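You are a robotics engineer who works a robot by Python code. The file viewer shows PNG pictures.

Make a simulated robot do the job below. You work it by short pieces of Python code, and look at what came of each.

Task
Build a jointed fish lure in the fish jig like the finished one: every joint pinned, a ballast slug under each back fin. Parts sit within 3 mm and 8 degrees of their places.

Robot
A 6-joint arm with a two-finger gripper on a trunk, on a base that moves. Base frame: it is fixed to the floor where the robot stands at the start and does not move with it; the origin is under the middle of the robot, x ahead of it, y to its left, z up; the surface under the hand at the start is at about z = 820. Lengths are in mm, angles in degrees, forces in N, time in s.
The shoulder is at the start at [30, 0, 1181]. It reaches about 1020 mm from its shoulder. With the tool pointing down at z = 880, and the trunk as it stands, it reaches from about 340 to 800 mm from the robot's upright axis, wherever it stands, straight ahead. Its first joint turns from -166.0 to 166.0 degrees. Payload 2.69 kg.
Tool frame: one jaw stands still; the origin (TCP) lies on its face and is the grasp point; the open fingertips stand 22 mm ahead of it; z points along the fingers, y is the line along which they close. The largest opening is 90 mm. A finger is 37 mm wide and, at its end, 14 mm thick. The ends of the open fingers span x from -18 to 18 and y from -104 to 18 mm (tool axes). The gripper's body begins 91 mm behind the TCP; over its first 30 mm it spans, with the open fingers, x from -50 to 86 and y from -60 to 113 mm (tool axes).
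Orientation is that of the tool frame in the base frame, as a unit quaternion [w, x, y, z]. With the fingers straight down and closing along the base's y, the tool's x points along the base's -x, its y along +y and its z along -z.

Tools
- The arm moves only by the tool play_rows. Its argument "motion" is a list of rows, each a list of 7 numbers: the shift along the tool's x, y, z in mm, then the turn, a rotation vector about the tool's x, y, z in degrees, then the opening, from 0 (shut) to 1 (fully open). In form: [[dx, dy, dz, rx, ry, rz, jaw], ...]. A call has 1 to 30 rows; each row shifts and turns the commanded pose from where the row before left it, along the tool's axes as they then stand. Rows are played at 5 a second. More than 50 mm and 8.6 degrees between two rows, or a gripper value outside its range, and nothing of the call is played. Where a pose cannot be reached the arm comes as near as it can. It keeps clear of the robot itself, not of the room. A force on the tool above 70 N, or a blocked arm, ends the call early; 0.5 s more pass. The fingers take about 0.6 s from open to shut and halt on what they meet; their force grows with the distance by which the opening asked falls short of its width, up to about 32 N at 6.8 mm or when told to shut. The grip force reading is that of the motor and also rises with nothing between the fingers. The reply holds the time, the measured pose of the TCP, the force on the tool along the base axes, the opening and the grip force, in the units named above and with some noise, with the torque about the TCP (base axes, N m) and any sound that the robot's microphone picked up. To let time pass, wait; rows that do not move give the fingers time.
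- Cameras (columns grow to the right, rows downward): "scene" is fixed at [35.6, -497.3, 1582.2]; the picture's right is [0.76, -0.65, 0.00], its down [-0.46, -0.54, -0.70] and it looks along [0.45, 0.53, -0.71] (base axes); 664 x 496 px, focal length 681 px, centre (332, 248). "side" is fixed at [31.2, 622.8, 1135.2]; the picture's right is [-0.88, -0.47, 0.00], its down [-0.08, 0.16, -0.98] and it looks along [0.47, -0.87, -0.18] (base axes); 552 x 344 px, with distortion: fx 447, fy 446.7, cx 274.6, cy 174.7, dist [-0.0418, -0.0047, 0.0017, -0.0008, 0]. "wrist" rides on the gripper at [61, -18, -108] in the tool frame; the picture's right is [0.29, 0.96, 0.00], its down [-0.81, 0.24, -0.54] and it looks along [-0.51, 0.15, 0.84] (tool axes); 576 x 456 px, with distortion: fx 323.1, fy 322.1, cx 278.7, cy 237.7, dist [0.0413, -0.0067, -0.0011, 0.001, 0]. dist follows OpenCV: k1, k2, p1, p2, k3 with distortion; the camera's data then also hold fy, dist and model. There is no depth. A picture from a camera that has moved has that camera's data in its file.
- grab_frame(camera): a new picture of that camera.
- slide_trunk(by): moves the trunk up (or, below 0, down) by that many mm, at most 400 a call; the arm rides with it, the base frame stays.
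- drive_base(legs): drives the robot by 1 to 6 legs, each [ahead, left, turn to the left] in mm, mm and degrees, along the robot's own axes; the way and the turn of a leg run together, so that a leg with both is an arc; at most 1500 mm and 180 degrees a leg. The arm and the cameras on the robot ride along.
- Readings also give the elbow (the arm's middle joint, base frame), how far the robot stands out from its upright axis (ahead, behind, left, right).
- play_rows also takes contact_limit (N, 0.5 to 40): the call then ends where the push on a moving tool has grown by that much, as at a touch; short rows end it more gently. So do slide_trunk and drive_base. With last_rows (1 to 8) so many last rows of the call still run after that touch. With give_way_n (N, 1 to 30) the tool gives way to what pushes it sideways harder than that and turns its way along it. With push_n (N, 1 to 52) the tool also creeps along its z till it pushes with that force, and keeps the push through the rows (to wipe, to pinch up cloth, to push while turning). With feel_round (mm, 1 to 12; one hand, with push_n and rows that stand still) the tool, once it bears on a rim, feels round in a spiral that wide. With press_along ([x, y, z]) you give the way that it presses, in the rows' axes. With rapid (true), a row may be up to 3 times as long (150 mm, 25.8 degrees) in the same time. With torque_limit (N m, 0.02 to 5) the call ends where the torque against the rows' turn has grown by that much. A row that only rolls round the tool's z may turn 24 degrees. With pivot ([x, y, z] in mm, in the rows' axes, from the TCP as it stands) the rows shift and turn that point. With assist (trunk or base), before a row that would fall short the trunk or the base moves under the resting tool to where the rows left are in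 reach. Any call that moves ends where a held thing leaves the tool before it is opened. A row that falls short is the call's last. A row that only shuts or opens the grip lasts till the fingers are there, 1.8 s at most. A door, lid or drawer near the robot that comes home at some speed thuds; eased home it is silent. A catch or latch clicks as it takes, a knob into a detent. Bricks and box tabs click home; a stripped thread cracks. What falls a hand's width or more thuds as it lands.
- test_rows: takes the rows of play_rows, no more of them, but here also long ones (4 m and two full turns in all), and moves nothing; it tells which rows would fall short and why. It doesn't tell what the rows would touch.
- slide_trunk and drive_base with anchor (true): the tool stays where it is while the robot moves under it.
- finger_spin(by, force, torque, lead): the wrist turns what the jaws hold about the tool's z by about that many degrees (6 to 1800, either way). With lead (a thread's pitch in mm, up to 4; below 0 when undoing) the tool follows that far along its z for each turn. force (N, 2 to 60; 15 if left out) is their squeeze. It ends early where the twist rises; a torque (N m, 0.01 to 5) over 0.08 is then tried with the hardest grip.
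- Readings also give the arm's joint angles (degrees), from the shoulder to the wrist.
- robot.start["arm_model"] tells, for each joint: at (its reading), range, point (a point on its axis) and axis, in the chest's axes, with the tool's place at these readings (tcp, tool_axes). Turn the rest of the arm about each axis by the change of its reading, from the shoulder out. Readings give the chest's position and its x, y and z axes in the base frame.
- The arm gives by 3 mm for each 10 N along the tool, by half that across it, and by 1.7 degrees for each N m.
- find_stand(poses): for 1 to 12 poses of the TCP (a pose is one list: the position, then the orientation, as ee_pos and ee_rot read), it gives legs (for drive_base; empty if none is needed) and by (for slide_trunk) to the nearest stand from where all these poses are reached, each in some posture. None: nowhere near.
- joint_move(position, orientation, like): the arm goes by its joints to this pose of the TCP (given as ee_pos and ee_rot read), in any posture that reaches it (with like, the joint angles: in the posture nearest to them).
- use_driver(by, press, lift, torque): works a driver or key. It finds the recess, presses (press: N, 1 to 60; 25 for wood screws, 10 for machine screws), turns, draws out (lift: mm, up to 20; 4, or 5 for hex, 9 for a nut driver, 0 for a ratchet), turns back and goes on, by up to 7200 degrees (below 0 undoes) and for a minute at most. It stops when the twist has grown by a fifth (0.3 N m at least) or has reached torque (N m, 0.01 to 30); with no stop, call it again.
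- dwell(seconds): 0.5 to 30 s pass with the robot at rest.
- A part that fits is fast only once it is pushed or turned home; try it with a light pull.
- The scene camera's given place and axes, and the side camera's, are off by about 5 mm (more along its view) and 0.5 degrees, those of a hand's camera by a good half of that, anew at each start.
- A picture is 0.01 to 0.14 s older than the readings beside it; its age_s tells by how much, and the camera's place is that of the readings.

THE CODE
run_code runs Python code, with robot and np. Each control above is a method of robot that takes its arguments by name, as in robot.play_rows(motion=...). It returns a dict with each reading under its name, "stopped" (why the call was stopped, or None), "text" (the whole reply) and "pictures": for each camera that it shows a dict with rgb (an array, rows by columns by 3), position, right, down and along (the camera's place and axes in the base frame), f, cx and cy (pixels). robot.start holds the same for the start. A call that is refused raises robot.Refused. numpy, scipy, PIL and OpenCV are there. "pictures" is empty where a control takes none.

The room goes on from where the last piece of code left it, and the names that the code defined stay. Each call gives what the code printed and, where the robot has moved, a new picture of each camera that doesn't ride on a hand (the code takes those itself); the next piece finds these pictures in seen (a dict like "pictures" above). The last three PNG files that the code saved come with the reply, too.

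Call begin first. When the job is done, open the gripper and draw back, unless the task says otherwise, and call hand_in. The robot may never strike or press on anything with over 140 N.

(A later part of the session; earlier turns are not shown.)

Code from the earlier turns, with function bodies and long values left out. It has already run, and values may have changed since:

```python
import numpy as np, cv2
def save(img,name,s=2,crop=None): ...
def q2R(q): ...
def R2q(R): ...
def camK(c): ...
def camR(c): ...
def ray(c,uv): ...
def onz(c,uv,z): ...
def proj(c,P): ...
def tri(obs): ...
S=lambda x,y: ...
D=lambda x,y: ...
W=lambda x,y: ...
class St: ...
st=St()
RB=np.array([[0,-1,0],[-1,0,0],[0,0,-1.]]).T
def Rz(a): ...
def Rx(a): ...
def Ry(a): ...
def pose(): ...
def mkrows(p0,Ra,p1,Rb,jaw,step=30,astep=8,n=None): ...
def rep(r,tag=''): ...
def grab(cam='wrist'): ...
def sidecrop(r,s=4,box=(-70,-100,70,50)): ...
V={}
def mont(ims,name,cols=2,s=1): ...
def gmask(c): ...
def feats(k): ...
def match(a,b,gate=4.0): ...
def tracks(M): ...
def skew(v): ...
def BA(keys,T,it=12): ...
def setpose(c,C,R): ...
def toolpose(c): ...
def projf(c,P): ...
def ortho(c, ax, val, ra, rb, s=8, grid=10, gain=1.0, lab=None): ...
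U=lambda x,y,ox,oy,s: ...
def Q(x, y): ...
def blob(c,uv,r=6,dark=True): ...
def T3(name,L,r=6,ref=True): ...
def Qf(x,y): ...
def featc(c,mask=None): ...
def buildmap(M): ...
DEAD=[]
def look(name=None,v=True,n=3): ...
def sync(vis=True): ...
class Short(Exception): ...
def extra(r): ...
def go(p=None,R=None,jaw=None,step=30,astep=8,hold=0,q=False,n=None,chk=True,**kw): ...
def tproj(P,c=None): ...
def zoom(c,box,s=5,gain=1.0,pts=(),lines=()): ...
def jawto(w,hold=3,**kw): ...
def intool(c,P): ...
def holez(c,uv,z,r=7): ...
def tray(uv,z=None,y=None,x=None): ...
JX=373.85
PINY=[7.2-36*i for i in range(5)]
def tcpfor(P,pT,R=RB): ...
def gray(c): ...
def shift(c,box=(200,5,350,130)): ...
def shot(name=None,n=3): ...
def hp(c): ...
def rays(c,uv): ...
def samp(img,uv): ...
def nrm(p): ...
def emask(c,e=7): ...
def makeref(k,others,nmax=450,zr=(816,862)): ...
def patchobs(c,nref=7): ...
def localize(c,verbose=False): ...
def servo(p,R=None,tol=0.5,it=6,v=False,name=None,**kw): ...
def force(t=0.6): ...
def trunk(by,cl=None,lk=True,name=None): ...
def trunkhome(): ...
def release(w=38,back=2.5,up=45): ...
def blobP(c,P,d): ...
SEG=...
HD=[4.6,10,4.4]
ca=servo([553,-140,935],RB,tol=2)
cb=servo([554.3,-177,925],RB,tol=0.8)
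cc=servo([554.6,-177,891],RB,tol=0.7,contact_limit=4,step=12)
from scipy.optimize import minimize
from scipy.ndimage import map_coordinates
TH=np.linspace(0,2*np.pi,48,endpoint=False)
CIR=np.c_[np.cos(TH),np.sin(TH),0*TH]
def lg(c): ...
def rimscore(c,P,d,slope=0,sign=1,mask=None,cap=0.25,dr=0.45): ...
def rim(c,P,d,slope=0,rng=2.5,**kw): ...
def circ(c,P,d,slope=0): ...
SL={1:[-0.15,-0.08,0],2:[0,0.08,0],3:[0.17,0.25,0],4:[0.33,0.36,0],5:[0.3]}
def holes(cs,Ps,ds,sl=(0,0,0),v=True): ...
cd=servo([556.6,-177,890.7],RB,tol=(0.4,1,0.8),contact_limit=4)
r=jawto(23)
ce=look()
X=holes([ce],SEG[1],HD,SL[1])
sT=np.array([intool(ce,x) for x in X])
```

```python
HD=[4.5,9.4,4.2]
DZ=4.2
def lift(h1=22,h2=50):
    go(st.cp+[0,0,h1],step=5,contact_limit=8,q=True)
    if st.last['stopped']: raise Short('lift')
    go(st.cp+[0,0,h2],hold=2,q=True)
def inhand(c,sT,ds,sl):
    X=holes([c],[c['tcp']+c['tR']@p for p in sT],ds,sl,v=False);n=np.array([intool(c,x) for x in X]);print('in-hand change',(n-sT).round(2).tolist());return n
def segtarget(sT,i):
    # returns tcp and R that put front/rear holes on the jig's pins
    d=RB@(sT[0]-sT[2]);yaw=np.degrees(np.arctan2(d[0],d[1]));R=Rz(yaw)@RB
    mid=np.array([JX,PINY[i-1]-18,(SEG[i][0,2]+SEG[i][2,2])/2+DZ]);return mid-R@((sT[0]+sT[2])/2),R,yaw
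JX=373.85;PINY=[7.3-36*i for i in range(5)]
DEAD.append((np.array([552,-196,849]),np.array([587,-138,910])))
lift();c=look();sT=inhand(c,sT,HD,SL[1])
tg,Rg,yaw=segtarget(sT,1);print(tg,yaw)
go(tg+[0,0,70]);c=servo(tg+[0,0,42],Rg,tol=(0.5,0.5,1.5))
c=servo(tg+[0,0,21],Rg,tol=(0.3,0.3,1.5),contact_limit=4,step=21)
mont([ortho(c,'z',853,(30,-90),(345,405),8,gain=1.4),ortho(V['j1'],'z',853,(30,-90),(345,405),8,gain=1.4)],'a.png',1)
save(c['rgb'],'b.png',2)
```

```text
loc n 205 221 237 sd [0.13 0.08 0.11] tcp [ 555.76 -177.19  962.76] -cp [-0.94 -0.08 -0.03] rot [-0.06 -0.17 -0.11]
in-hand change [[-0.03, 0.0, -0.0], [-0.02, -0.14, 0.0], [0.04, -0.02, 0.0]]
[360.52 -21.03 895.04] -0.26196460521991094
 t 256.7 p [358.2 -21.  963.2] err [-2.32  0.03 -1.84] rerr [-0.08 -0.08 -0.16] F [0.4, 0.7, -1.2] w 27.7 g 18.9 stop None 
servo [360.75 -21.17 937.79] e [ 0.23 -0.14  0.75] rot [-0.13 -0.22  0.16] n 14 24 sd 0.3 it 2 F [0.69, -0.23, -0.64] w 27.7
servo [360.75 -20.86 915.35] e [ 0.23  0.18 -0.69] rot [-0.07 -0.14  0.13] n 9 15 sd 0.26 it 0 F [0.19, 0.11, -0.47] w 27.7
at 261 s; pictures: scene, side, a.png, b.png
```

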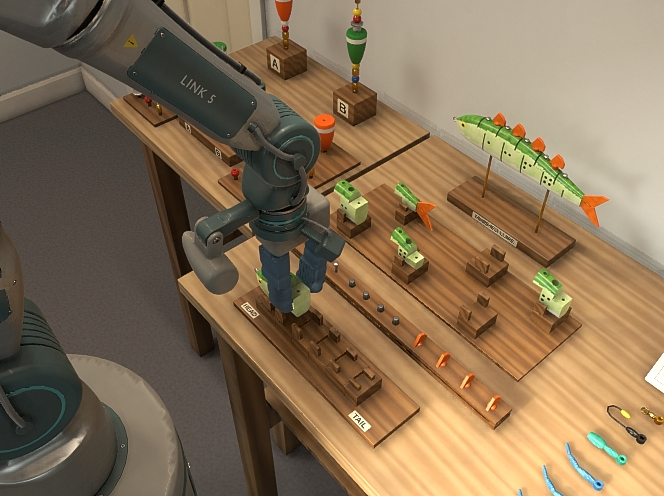

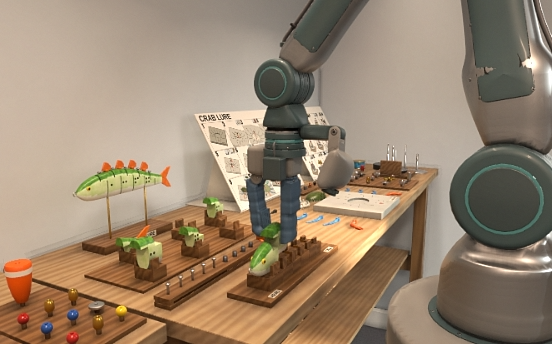

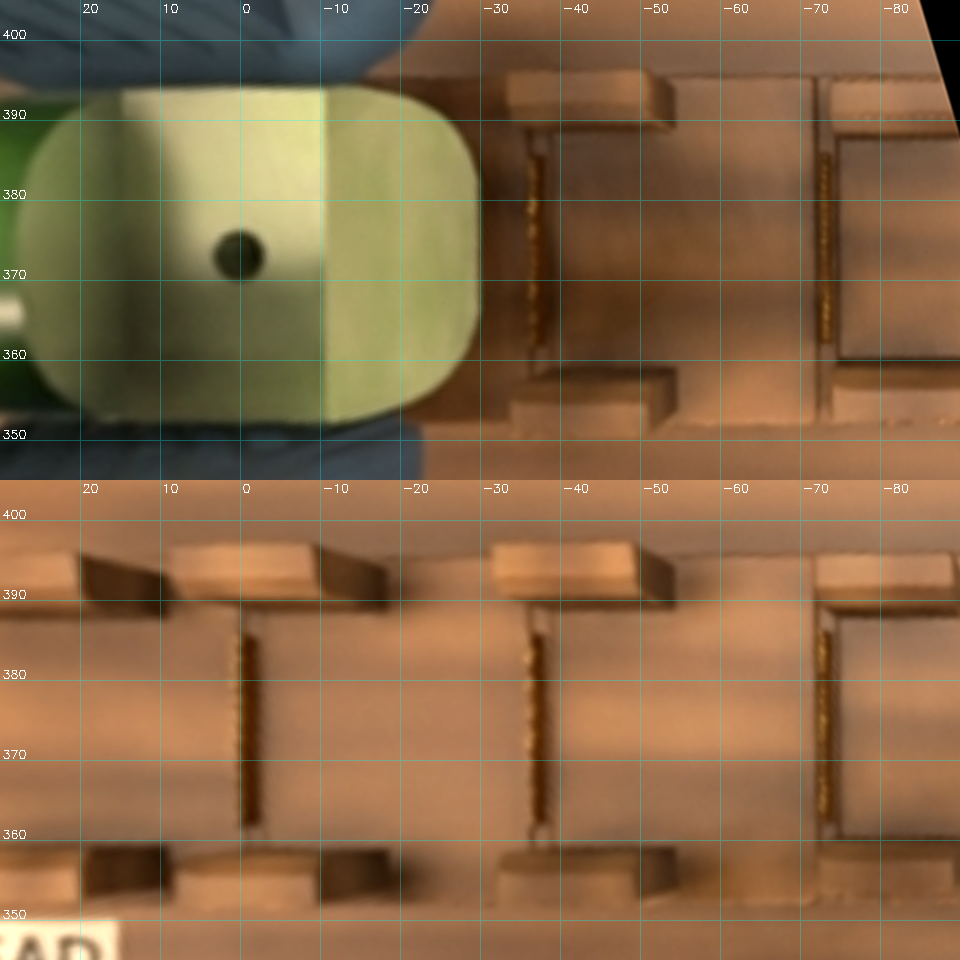

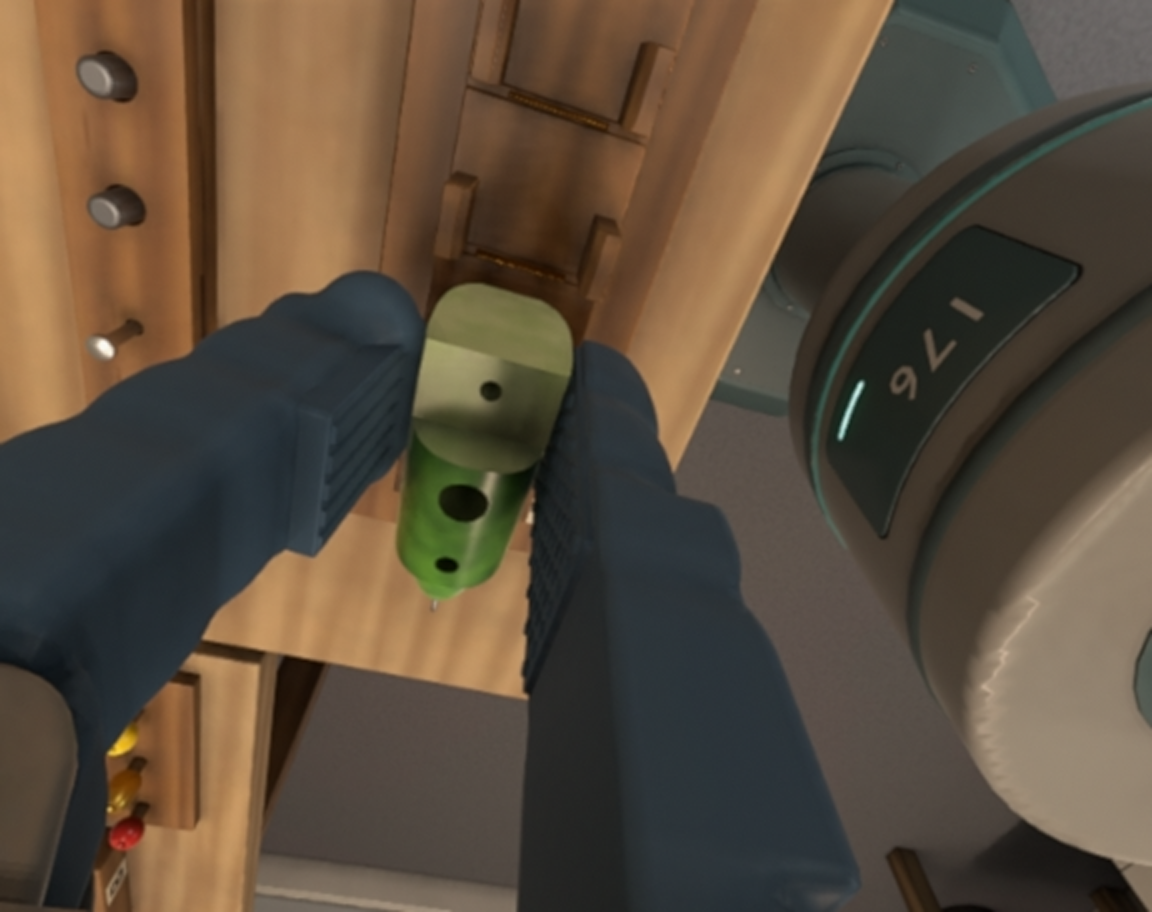

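```python
def seat(tg,c,cl=4):
    h=c['tcp'][2]-tg[2]
    for hh in (12,6):
        if h>hh+1:
            c,F,r=trunk(hh-h,cl);h=c['tcp'][2]-tg[2]
            if r['stopped'] or np.abs(F).max()>3: print('early contact, h',h);return c,F
    if np.abs((c['tcp']-tg)[:2]).max()>0.4:
        c=servo([tg[0],tg[1],c['tcp'][2]],tol=(0.3,0.3,1.5),contact_limit=5);h=c['tcp'][2]-tg[2]
    for by in (2-h,-1.2,-0.8,-0.8,-0.8,-0.8):
        c,F,r=trunk(by,5)
        if F[2]>1.5 or r['stopped']: break
    print('rel',c['tcp']-tg);return c,F
c,F=seat(tg,c);inhand(c,sT,HD,SL[1])
save(c['rgb'],'a.png',4,(170,80,350,330))
```

```text
trunk -8.31 tcp [360.97 -20.96 907.59] F [-0.14 -0.27 -0.47] T [0.03, 0.0, -0.01] w 27.7 g 18.4  
trunk -6.55 tcp [360.77 -21.48 900.77] F [-0.28  0.21 -0.6 ] T [-0.02, 0.01, 0.03] w 27.7 g 18.4  
servo [360.13 -21.27 900.74] e [-0.39 -0.24 -0.03] rot [-0.09 -0.24  0.13] n 12 12 sd 0.27 it 5 F [-0.08, -0.09, -0.65] w 27.7
trunk -3.7 tcp [359.72 -19.92 896.78] F [ 0.42 -0.14 -0.84] T [-0.05, 0.01, 0.0] w 27.7 g 18.7  
trunk -1.2 tcp [359.35 -21.21 896.26] F [-0.03  0.21 -0.78] T [0.0, 0.02, 0.04] w 27.7 g 18.5  
trunk -0.8 tcp [360.27 -20.71 895.02] F [ 0.15  0.28 -0.35] T [0.03, 0.03, 0.03] w 27.7 g 18.7 the force on the tool changed by as much as was asked; the commanded pose is now the measured one ['stopped: the force on the tool changed by as much as was asked; the commanded pose is now the measured one']
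rel [-0.25  0.32 -0.02]
in-hand change [[0.01, -0.08, 0.0], [0.02, -0.04, 0.0], [0.01, -0.12, 0.0]]
at 274 s; pictures: scene, side, a.png
```

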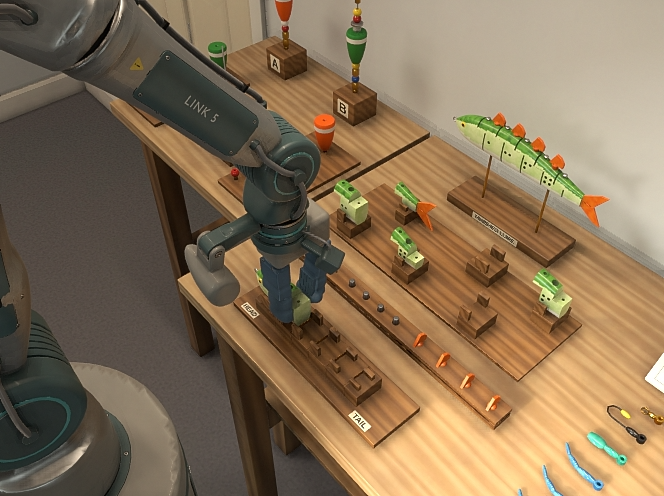

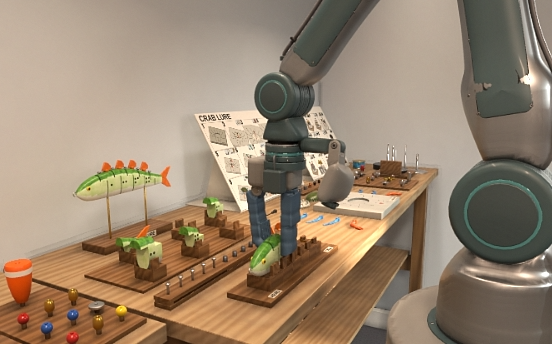

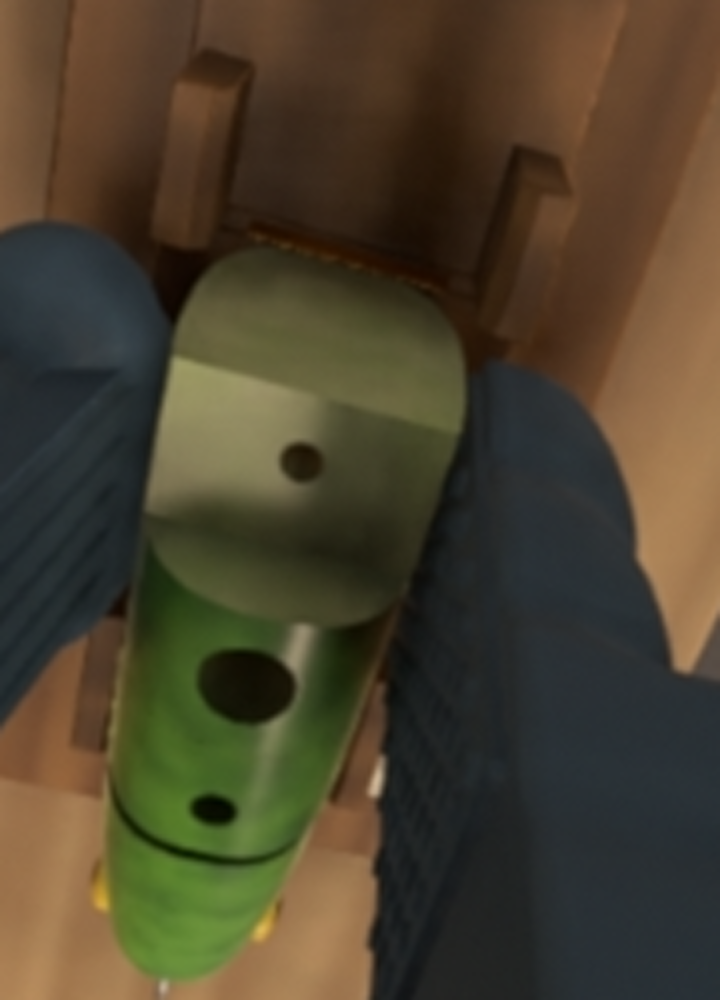

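```python
def press(c,fmin=1.5,step=0.5,n=4):
    for i in range(n):
        c,F,r=trunk(-step)
        if F[2]>fmin: break
    return c,F
c,F=press(c);print(c['tcp']-tg)
def after(i,y):
    release();trunkhome();jawto(70,q=True);sync()
    c1=servo([352,y+30,940],RB,tol=2,name='in%da'%i);c2=servo([352,y-15,940],RB,tol=2,name='in%db'%i);return c1,c2
c1,c2=after(1,-10)
FIS={}
def jigP(i): return np.c_[[JX]*3,PINY[i-1]-np.array([0,18,36]),SEG[i][:,2]+DZ]
FIS[1]=holes([c1,c2],jigP(1),HD,SL[1])
mont([ortho(c,'z',902,(70,-50),(350,400),10,gain=1.2) for c in (c1,c2)],'a.png',1)
```

```text
trunk -0.5 tcp [360.27 -20.75 895.09] F [-0.1   0.04 -0.72] T [-0.01, 0.04, 0.0] w 27.7 g 18.8  
trunk -0.5 tcp [359.95 -21.   895.19] F [0.76 0.44 2.56] T [0.03, -0.03, 0.01] w 27.7 g 18.7  
[-0.57  0.03  0.15]
servo [351.68  21.52 939.5 ] e [-0.32  1.52 -0.5 ] rot [-0.02  0.21 -0.12] n 84 51 sd 0.22 it 0 F [-0.11, 0.63, -0.57] w 70.2
servo [352.17 -26.11 940.61] e [ 0.17 -1.11  0.61] rot [ 0.16  0.18 -0.05] n 81 78 sd 0.22 it 0 F [-0.31, -0.78, 0.05] w 70.2
   hole [373.87   7.43 902.07] [0.2, 0.2] [[373.77, 7.39, 4.58, 0.24], [373.96, 7.37, 4.34, 0.25]]
   hole [374.02 -10.82 904.94] [0.2, 0.2] [[373.95, -10.75, 9.29, 0.19], [374.12, -10.62, 8.94, 0.25]]
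   hole [374.05 -28.66 891.76] [0.3, 0.3] [[373.91, -28.68, 3.98, 0.25], [374.17, -28.78, 3.7, 0.25]]
at 284 s; pictures: scene, side, a.png
```

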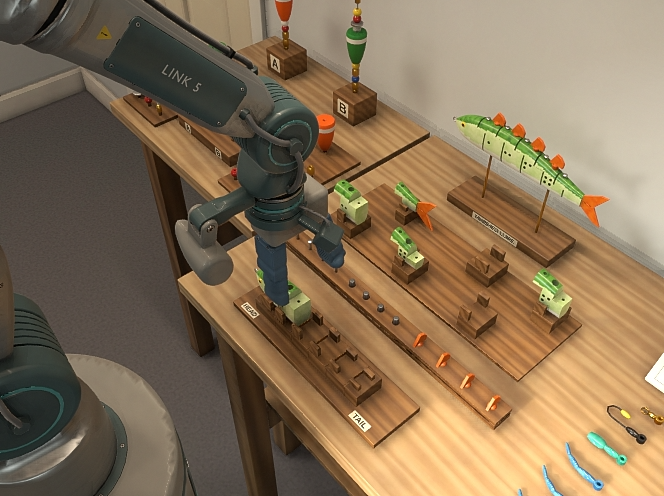

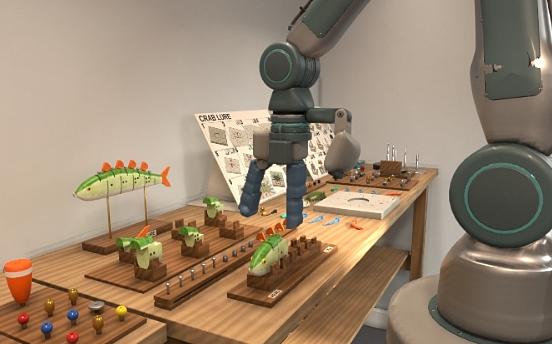

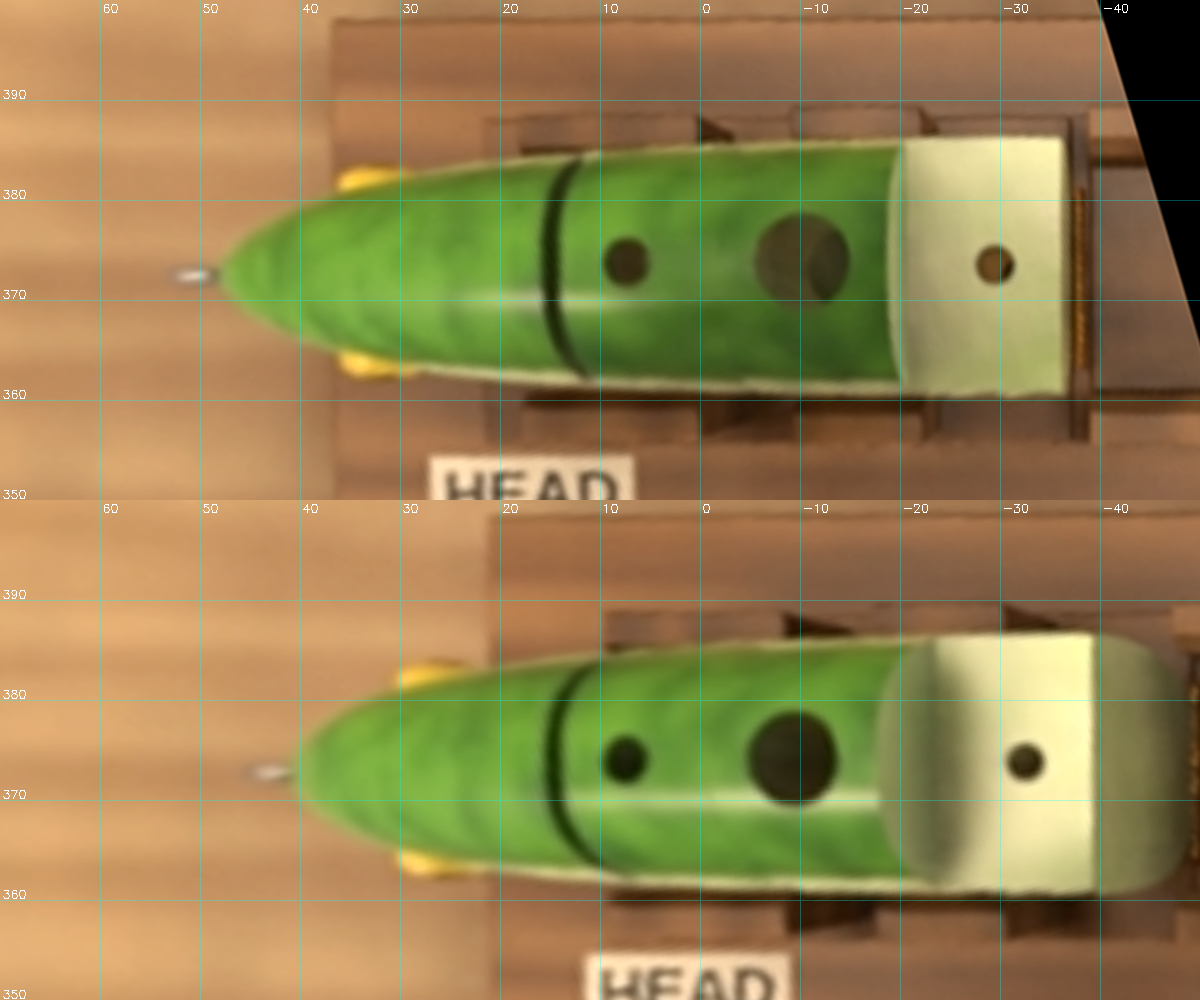

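```python
def pickseg(i,hw,z,w_open,dy=28.3,refs=()):
    P=SEG[i];x=P[0,0]-hw+0.8;y=P[0,1]-dy
    go([st.cp[0],st.cp[1],975],q=True);go([x-3,y+30,965],jaw=w_open/90,q=True)
    ca=servo([x-3,y+35,940],RB,tol=2);cb=servo([x-2.5,y,928],RB,tol=0.8)
    SEG[i]=P=holes([ca,cb]+[V[k] for k in refs],SEG[i],HD,SL[i]);x=P[:,0].mean()-hw+0.8;y=P[0,1]-dy
    cc=servo([x-2.2,y,z],RB,tol=0.8,contact_limit=4,step=13)
    if st.last['stopped']: raise Short('contact')
    cd=servo([x-0.3,y,z],RB,tol=(0.4,1,0.7),contact_limit=4)
    jawto(2*hw+4.5,q=True);jawto(2*hw-0.5,q=True);r=jawto(2*hw-5.5);print(r.get('mean force'))
    ce=look();X=holes([ce],SEG[i],HD,SL[i]);sT=np.array([intool(ce,x) for x in X]);print(sT)
    mont([zoom(c,(150,100,330,330),4,1.3,lines=[circ(c,x,d,s) for x,d,s in zip(XX,HD,SL[i])]) for c,XX in ((cd,SEG[i]),(ce,X))],'a.png',2)
    DEAD.append((P[1]+[-18,-30,849-P[1,2]],P[1]+[18,30,10]))
    return sT
def hoverseg(i,sT):
    lift();c=look(v=False);sT=inhand(c,sT,HD,SL[i])
    tg,Rg,yaw=segtarget(sT,i);print(tg,yaw)
    go([st.cp[0],st.cp[1],975],q=True);go([tg[0],tg[1],975],q=True);c=servo(tg+[0,0,48],Rg,tol=(0.6,0.6,1.5))
    c=servo(tg+[0,0,21],Rg,tol=(0.3,0.3,1.5),contact_limit=4,step=27)
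    y=PINY[i-1];k={2:'j2',3:'j2',4:'j3'}[i]
    mont([ortho(c,'z',853,(y+20,y-100),(345,405),8,gain=1.4),ortho(V[k],'z',853,(y+20,y-100),(345,405),8,gain=1.4)],'b.png',1)
    return sT,tg,c
sT=pickseg(2,14.15,890.7,47,refs=['a0','a1'])
```

```text
servo [552.07 113.06 938.16] e [ 0.32 -0.14 -1.84] rot [-0.07  0.29 -0.1 ] n 91 82 sd 0.17 it 0 F [-0.02, -0.05, -0.94] w 46.9
servo [552.18  77.67 928.  ] e [-0.07 -0.53 -0.  ] rot [-0.07  0.32 -0.07] n 143 151 sd 0.1 it 1 F [-0.11, -0.11, -0.14] w 46.9
   hole [568.   106.8  901.79] [0.6, 0.1, 0.5, 0.1] [[567.75, 106.82, 4.46, 0.16], [567.96, 106.65, 4.63, 0.23], [568.25, 106.6, 4.47, 0.24], [568.0, 106.52, 4.0, 0.24]]
   hole [568.06  88.32 901.25] [0.4, 0.2, 0.3, 0.2] [[567.88, 88.35, 9.23, 0.16], [568.08, 88.61, 9.38, 0.21], [568.24, 88.58, 9.25, 0.23], [568.11, 88.52, 8.9, 0.23]]
   hole [568.26  70.41 885.07] [0.3, 0.1, 0.3, 0.1] [[568.11, 70.43, 3.9, 0.25], [568.28, 70.48, 3.78, 0.25], [568.41, 70.42, 3.7, 0.25], [568.26, 70.42, 3.7, 0.25]]
servo [552.55  78.63 891.25] e [-0.01  0.14  0.55] rot [-0.08  0.28 -0.09] n 112 121 sd 0.11 it 1 F [-0.13, 0.44, 0.12] w 46.9
servo [554.62  78.38 890.98] e [ 0.17 -0.12  0.28] rot [-0.08  0.26 -0.09] n 109 117 sd 0.1 it 0 F [0.03, 0.29, 0.57] w 46.9
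 t 297.3 p [554.9  78.6 892.3] err [0.36 0.16 1.46] rerr [ 0.16  0.16 -0.16] F [0.4, 0.3, 0.4] w 26.6 g 17.8 stop None 
[-0.1, 0.3, 0.35]
  loc n 97 99 127 sd [0.12 0.08 0.08] tcp [555.07  78.58 891.31] -cp [0.53 0.15 0.47] rot [ 0.27  0.19 -0.08]
   hole [567.99 106.64 901.79] [] [[567.99, 106.64, 4.72, 0.24]]
   hole [567.75  88.   901.25] [] [[567.75, 88.0, 9.13, 0.19]]
   hole [567.97  70.18 885.07] [] [[567.97, 70.18, 3.96, 0.25]]
[[-28.12 -12.84 -10.4 ]
 [ -9.48 -12.64  -9.94]
 [  8.41 -12.93   6.15]]
at 297 s; pictures: scene, side, a.png
```

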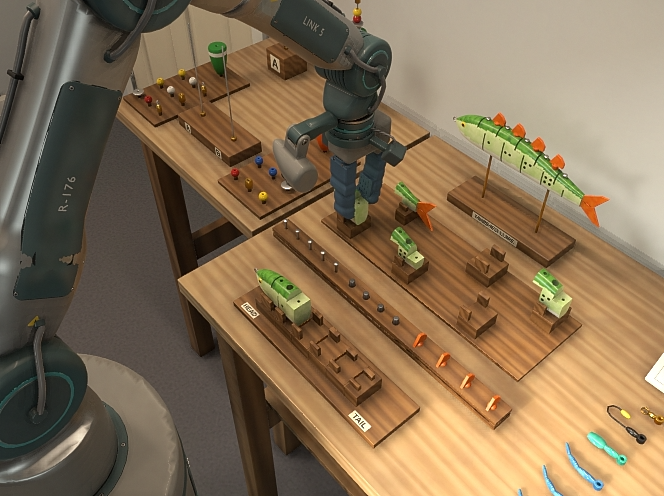

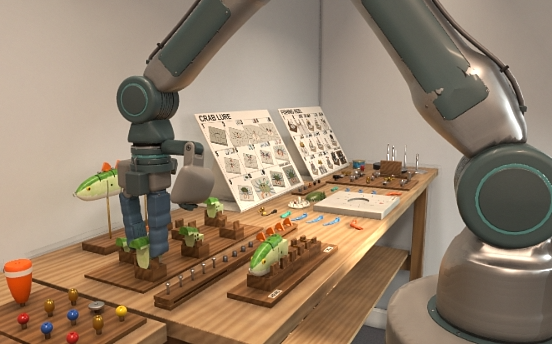

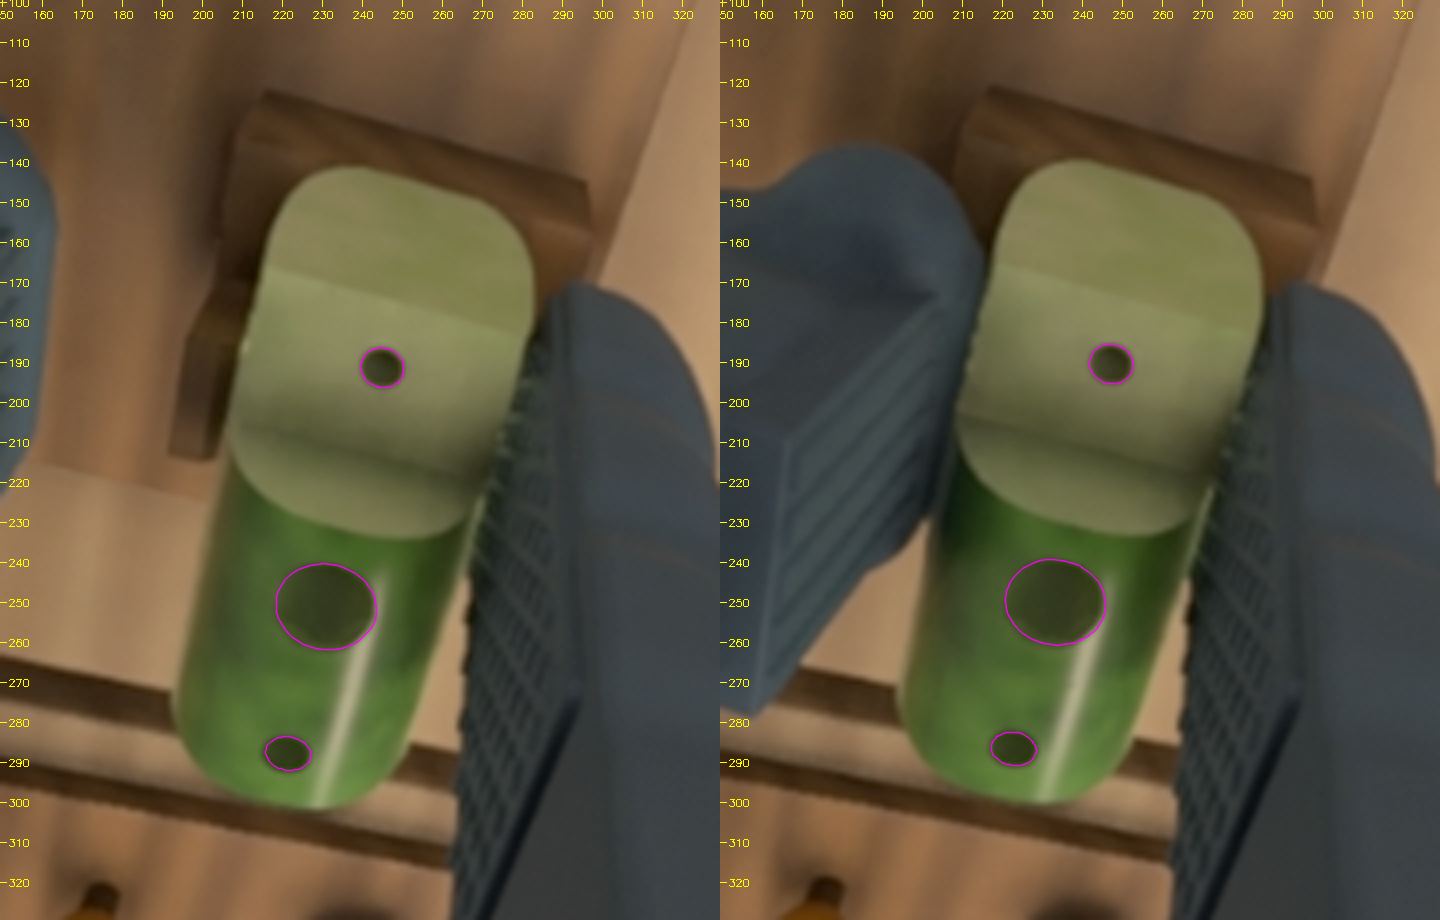

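```python
JX=373.95;PINY=[7.35-36*i for i in range(5)]
sT,tg,c=hoverseg(2,sT)
def seat(tg,c,cl=4):
    h=c['tcp'][2]-tg[2]
    for hh in (12,6):
        if h>hh+1:
            c,F,r=trunk(hh-h,cl);h=c['tcp'][2]-tg[2]
            if r['stopped'] or np.abs(F).max()>3: print('early contact, h',h);return c,F
    if np.abs((c['tcp']-tg)[:2]).max()>0.5:
        c=servo([tg[0],tg[1],c['tcp'][2]],tol=(0.4,0.35,1.5));h=c['tcp'][2]-tg[2]
    for by in (3.5-h,-1.5,-1.2,-0.8,-0.7,-0.7,-0.7):
        c,F,r=trunk(by)
        if F[2]>1.5 or r['stopped'] or np.abs(F).max()>6: break
    print('rel',c['tcp']-tg);return c,F
c,F=seat(tg,c);inhand(c,sT,HD,SL[2])
save(c['rgb'],'a.png',4,(170,80,350,330))
```

```text
in-hand change [[-0.02, -0.06, -0.0], [-0.15, -0.07, 0.0], [0.01, -0.0, -0.0]]
[361.03 -56.49 895.51] -0.05045265476686324
servo [361.35 -56.8  942.24] e [ 0.32 -0.31 -1.27] rot [ 0.   -0.02 -0.03] n 13 23 sd 0.31 it 1 F [-0.39, -0.12, 0.01] w 26.6
servo [361.16 -55.93 916.68] e [0.13 0.57 0.17] rot [-0.05  0.01 -0.02] n 16 16 sd 0.27 it 5 F [-0.05, 0.14, -0.24] w 26.6
trunk -9.17 tcp [360.75 -55.97 907.5 ] F [ 0.51  0.06 -0.75] T [0.03, 0.01, -0.02] w 26.6 g 17.6  
trunk -5.99 tcp [361.36 -56.12 901.85] F [ 0.26 -0.22 -0.52] T [0.02, 0.0, -0.01] w 26.6 g 17.4  
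trunk -2.84 tcp [360.8  -56.45 898.77] F [ 0.25  0.05 -0.18] T [0.0, 0.01, -0.05] w 26.6 g 17.5  
trunk -1.5 tcp [361.05 -55.84 897.58] F [-0.11 -0.64  0.03] T [-0.05, -0.03, -0.03] w 26.6 g 17.4  
trunk -1.2 tcp [360.44 -55.98 896.34] F [-0.25  0.21 -0.34] T [-0.01, -0.01, -0.01] w 26.6 g 17.3  
trunk -0.8 tcp [360.66 -55.98 895.01] F [ 0.01 -1.15 -0.4 ] T [-0.04, 0.01, 0.01] w 26.6 g 17.7  
trunk -0.7 tcp [360.77 -56.13 895.22] F [-0.09 -1.08  0.23] T [-0.03, -0.02, -0.01] w 26.6 g 17.5  
trunk -0.7 tcp [360.7  -56.28 895.24] F [-0.62 -1.69  2.78] T [-0.01, 0.01, 0.0] w 26.6 g 17.8  
rel [-0.33  0.22 -0.27]
in-hand change [[-0.02, 0.12, -0.0], [0.02, -0.06, 0.0], [0.0, -0.06, 0.0]]
at 321 s; pictures: scene, side, b.png, a.png
```

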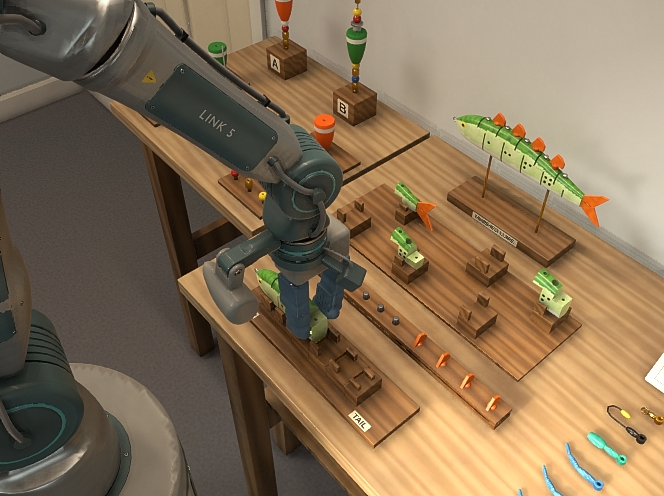

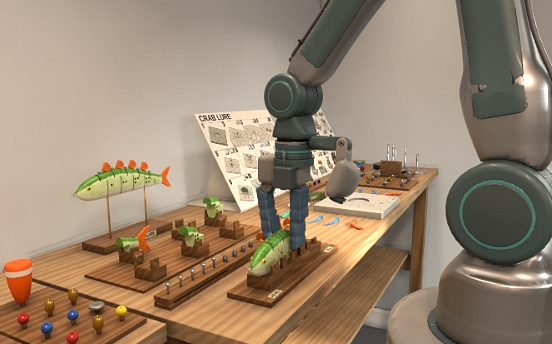

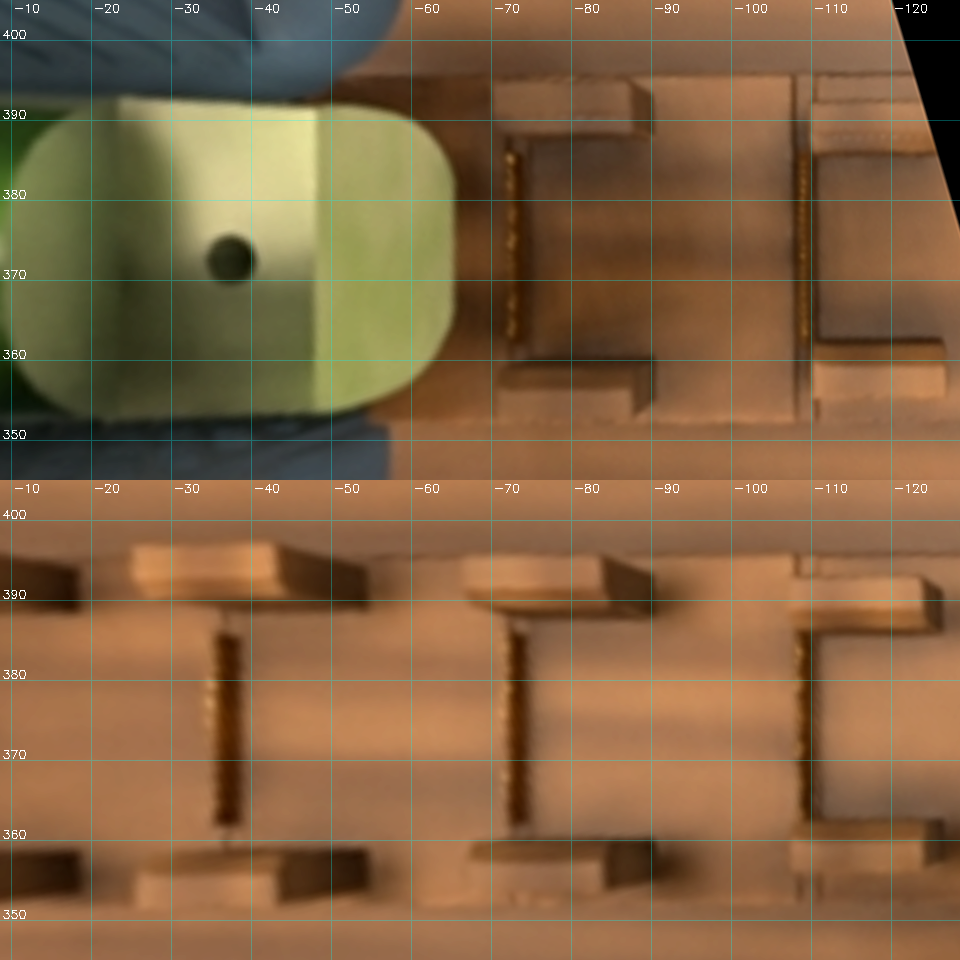

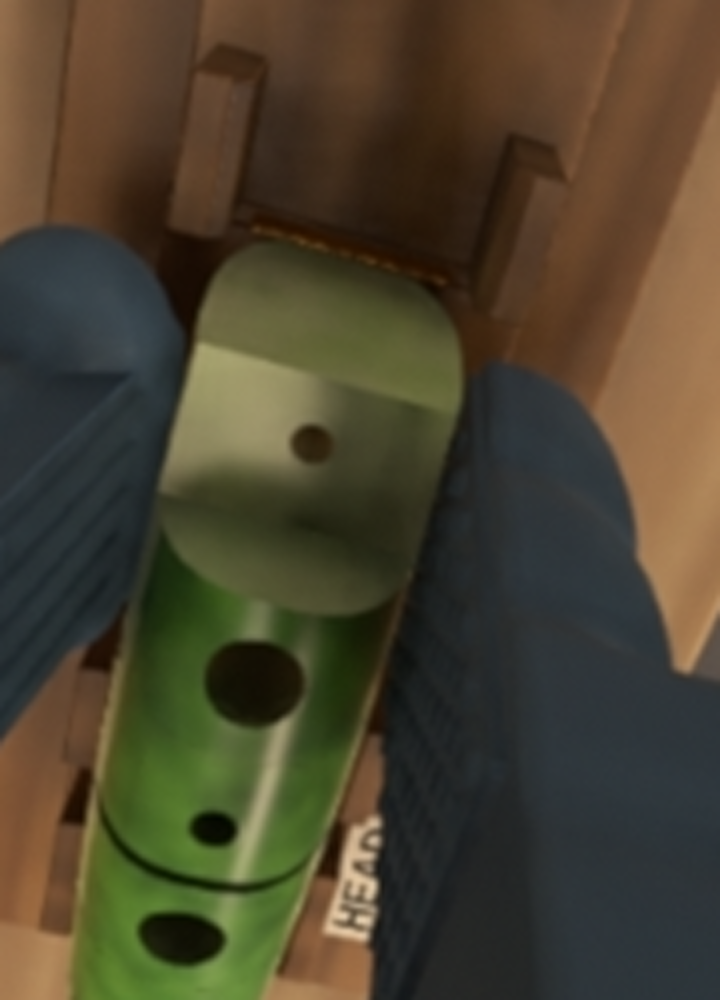

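```python
c1,c2=after(2,-46);FIS[2]=holes([c1,c2],jigP(2),HD,SL[2])
mont([ortho(c,'z',902,(30,-90),(350,400),10,gain=1.2) for c in (c1,c2)],'b.png',1)
sT=pickseg(3,13.2,888.7,45,refs=['b0'])
```

```text
servo [350.64 -16.24 941.3 ] e [-1.36 -0.24  1.3 ] rot [-0.03 -0.17 -0.1 ] n 86 69 sd 0.22 it 0 F [-0.03, 0.53, -0.29] w 69.4
servo [352.84 -62.2  939.97] e [ 0.84 -1.2  -0.03] rot [ 0.13 -0.17 -0.09] n 75 83 sd 0.25 it 0 F [0.53, -0.9, 0.02] w 69.4
   hole [374.82 -28.72 905.96] [0.1, 0.1] [[374.76, -28.74, 4.6, 0.25], [374.88, -28.74, 4.43, 0.25]]
   hole [374.73 -46.75 904.9 ] [0.1, 0.1] [[374.66, -46.87, 9.35, 0.21], [374.74, -47.05, 9.12, 0.25]]
   hole [374.54 -64.81 888.79] [0.1, 0.1] [[374.46, -64.85, 4.01, 0.25], [374.58, -64.99, 3.7, 0.25]]
servo [ 639.75 -202.5   940.03] e [ 0.05 -0.6   0.03] rot [-0.03 -0.04 -0.12] n 103 194 sd 0.16 it 0 F [0.15, -0.2, -0.59] w 44.9
servo [ 639.92 -236.84  927.59] e [-0.28  0.06 -0.41] rot [ 0.09  0.   -0.14] n 71 155 sd 0.2 it 0 F [0.37, -0.36, -0.56] w 44.9
   hole [ 655.04 -208.23  898.19] [0.2, 0.2, 0.2] [[655.01, -208.44, 4.56, 0.2], [654.99, -208.83, 4.44, 0.24], [655.03, -208.52, 4.57, 0.21]]
   hole [ 655.1  -226.69  895.33] [0.2, 0.1, 0.0] [[655.17, -226.61, 9.32, 0.19], [655.03, -226.53, 9.3, 0.21], [655.14, -226.63, 9.4, 0.2]]
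   hole [ 655.31 -244.62  876.08] [0.3, 0.3, 0.2] [[655.4, -244.7, 3.99, 0.23], [655.19, -245.14, 3.93, 0.21], [655.19, -244.81, 4.07, 0.18]]
servo [ 640.34 -236.95  888.85] e [-0.21 -0.43  0.15] rot [ 0.12 -0.01 -0.14] n 26 80 sd 0.24 it 2 F [-0.01, 0.05, 0.11] w 44.9
servo [ 642.29 -237.39  888.87] e [-0.16 -0.86  0.17] rot [ 0.08  0.01 -0.13] n 31 80 sd 0.24 it 0 F [-0.36, -0.28, 0.01] w 44.9
 t 343.1 p [ 641.  -236.5  890.6] err [-1.37  0.46  1.81] rerr [-0.08 -0.08 -0.08] F [-0.5, -0.9, 0.0] w 23.6 g 14.1 stop None 
[0.09, -0.12, 0.17]
  loc n 26 79 95 sd [0.21 0.18 0.25] tcp [ 641.94 -237.22  889.22] -cp [-0.43 -0.26  0.44] rot [-0.04 -0.1  -0.12]
   hole [ 652.49 -207.84  898.19] [] [[652.49, -207.84, 4.62, 0.25]]
   hole [ 652.61 -226.53  895.33] [] [[652.61, -226.53, 8.96, 0.16]]
   hole [ 653.37 -244.7   876.08] [] [[653.37, -244.7, 3.83, 0.17]]
[[-29.39 -10.5   -8.96]
 [-10.7  -10.65  -6.09]
 [  7.45 -11.42  13.17]]
at 343 s; pictures: scene, side, b.png, a.png
```

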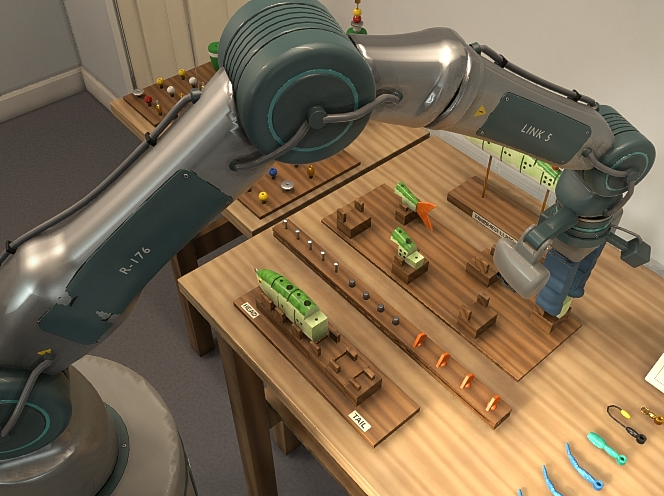

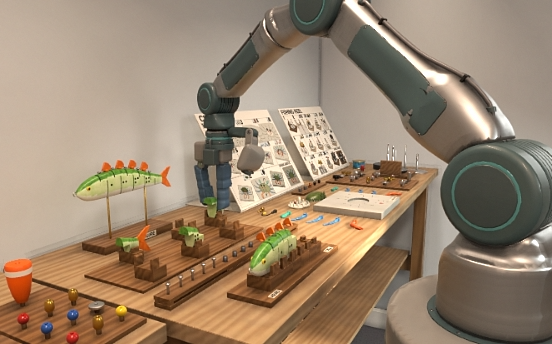

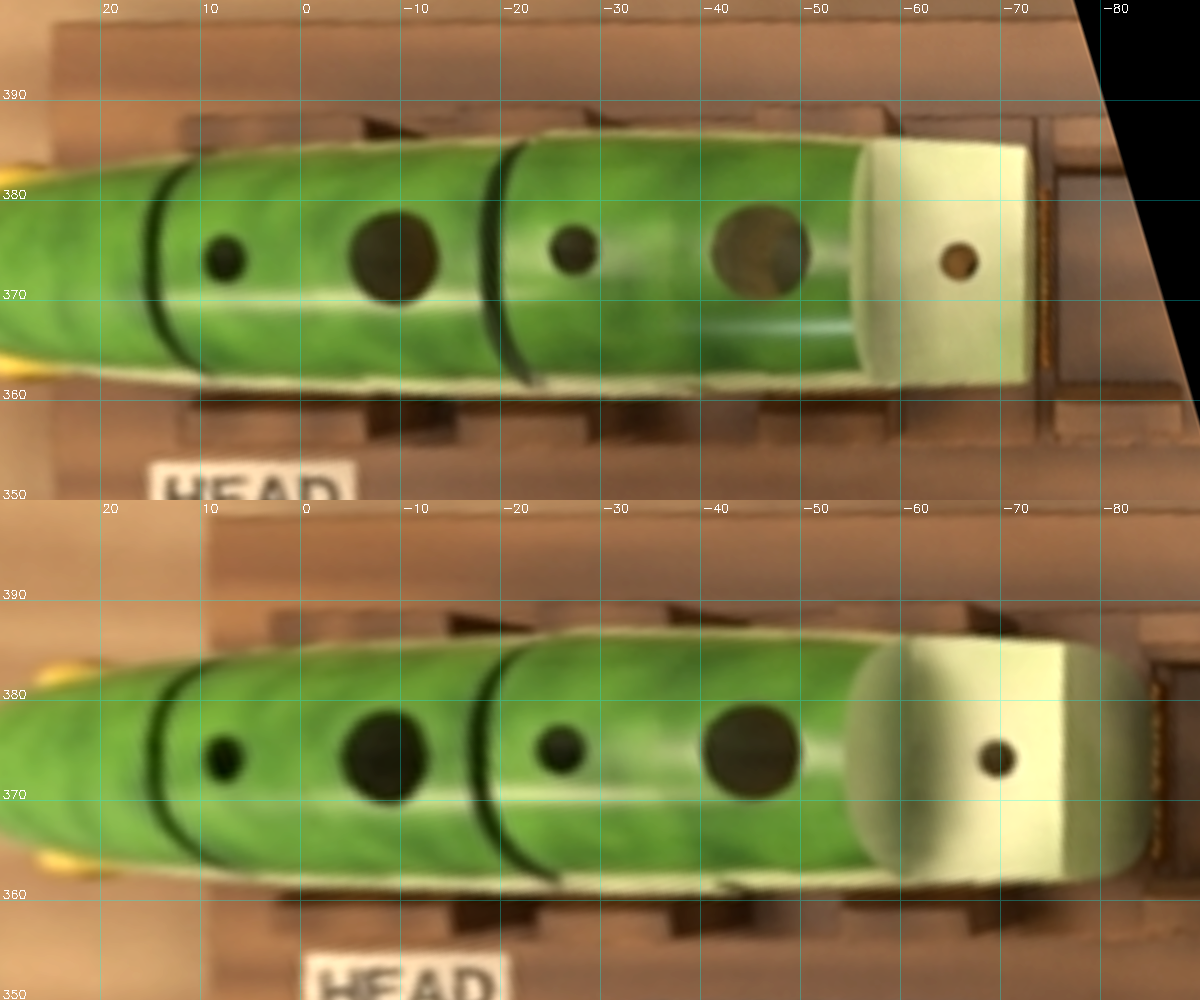

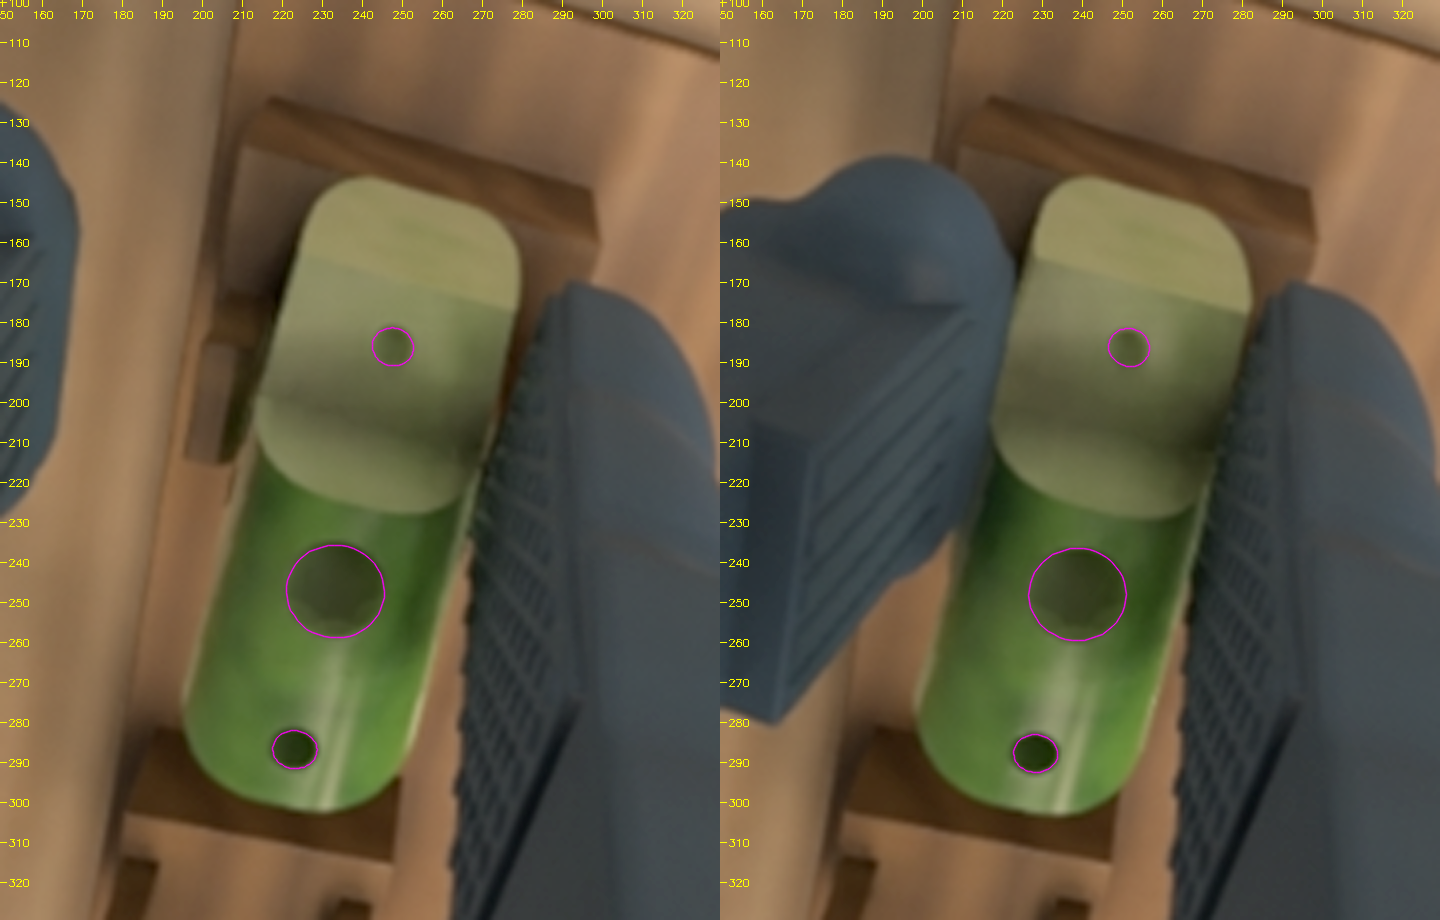

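```python
def regrip(i,x,y,z,w,wo):
    jawto(wo,q=True);cd=servo([x,y,z],RB,tol=(0.35,1,0.7),contact_limit=4);holes([cd],SEG[i],HD,SL[i])
    jawto(w+0.5,q=True);r=jawto(w-4.5);print(r.get('mean force'))
    ce=look();X=holes([ce],SEG[i],HD,SL[i]);sT=np.array([intool(ce,x) for x in X]);print(sT)
    mont([zoom(c,(150,100,330,330),4,1.3,lines=[circ(c,x,d,s) for x,d,s in zip(XX,HD,SL[i])]) for c,XX in ((cd,SEG[i]),(ce,X))],'a.png',2)
    return sT
sT=regrip(3,643.6,-236.8,888.2,23.8,32)
```

```text
servo [ 643.78 -236.52  888.85] e [0.18 0.28 0.65] rot [ 0.05 -0.06 -0.14] n 28 82 sd 0.24 it 0 F [0.21, -0.04, -0.08] w 31.5
   hole [ 656.92 -208.8   898.19] [] [[656.92, -208.8, 4.71, 0.24]]
   hole [ 656.29 -227.43  895.33] [] [[656.29, -227.43, 9.05, 0.17]]
   hole [ 655.73 -245.35  876.08] [] [[655.73, -245.35, 3.94, 0.18]]
 t 348.2 p [ 642.6 -236.1  890.2] err [-1.09  0.56  1.68] rerr [ 0.32  0.16 -0.08] F [0.2, 0.5, 2.4] w 23.6 g 18.2 stop None 
[-0.3, 0.07, 1.31]
  loc n 28 83 100 sd [0.22 0.18 0.25] tcp [ 643.98 -236.62  889.62] -cp [0.29 0.04 1.09] rot [ 0.23  0.1  -0.13]
   hole [ 654.49 -208.17  898.19] [] [[654.49, -208.17, 4.53, 0.25]]
   hole [ 654.33 -226.91  895.33] [] [[654.33, -226.91, 8.9, 0.16]]
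   hole [ 654.76 -245.09  876.08] [] [[654.76, -245.09, 3.75, 0.17]]
[[-28.51 -10.43  -8.47]
 [ -9.76 -10.32  -5.69]
 [  8.5  -10.82  13.48]]
at 348 s; pictures: scene, side, a.png
```

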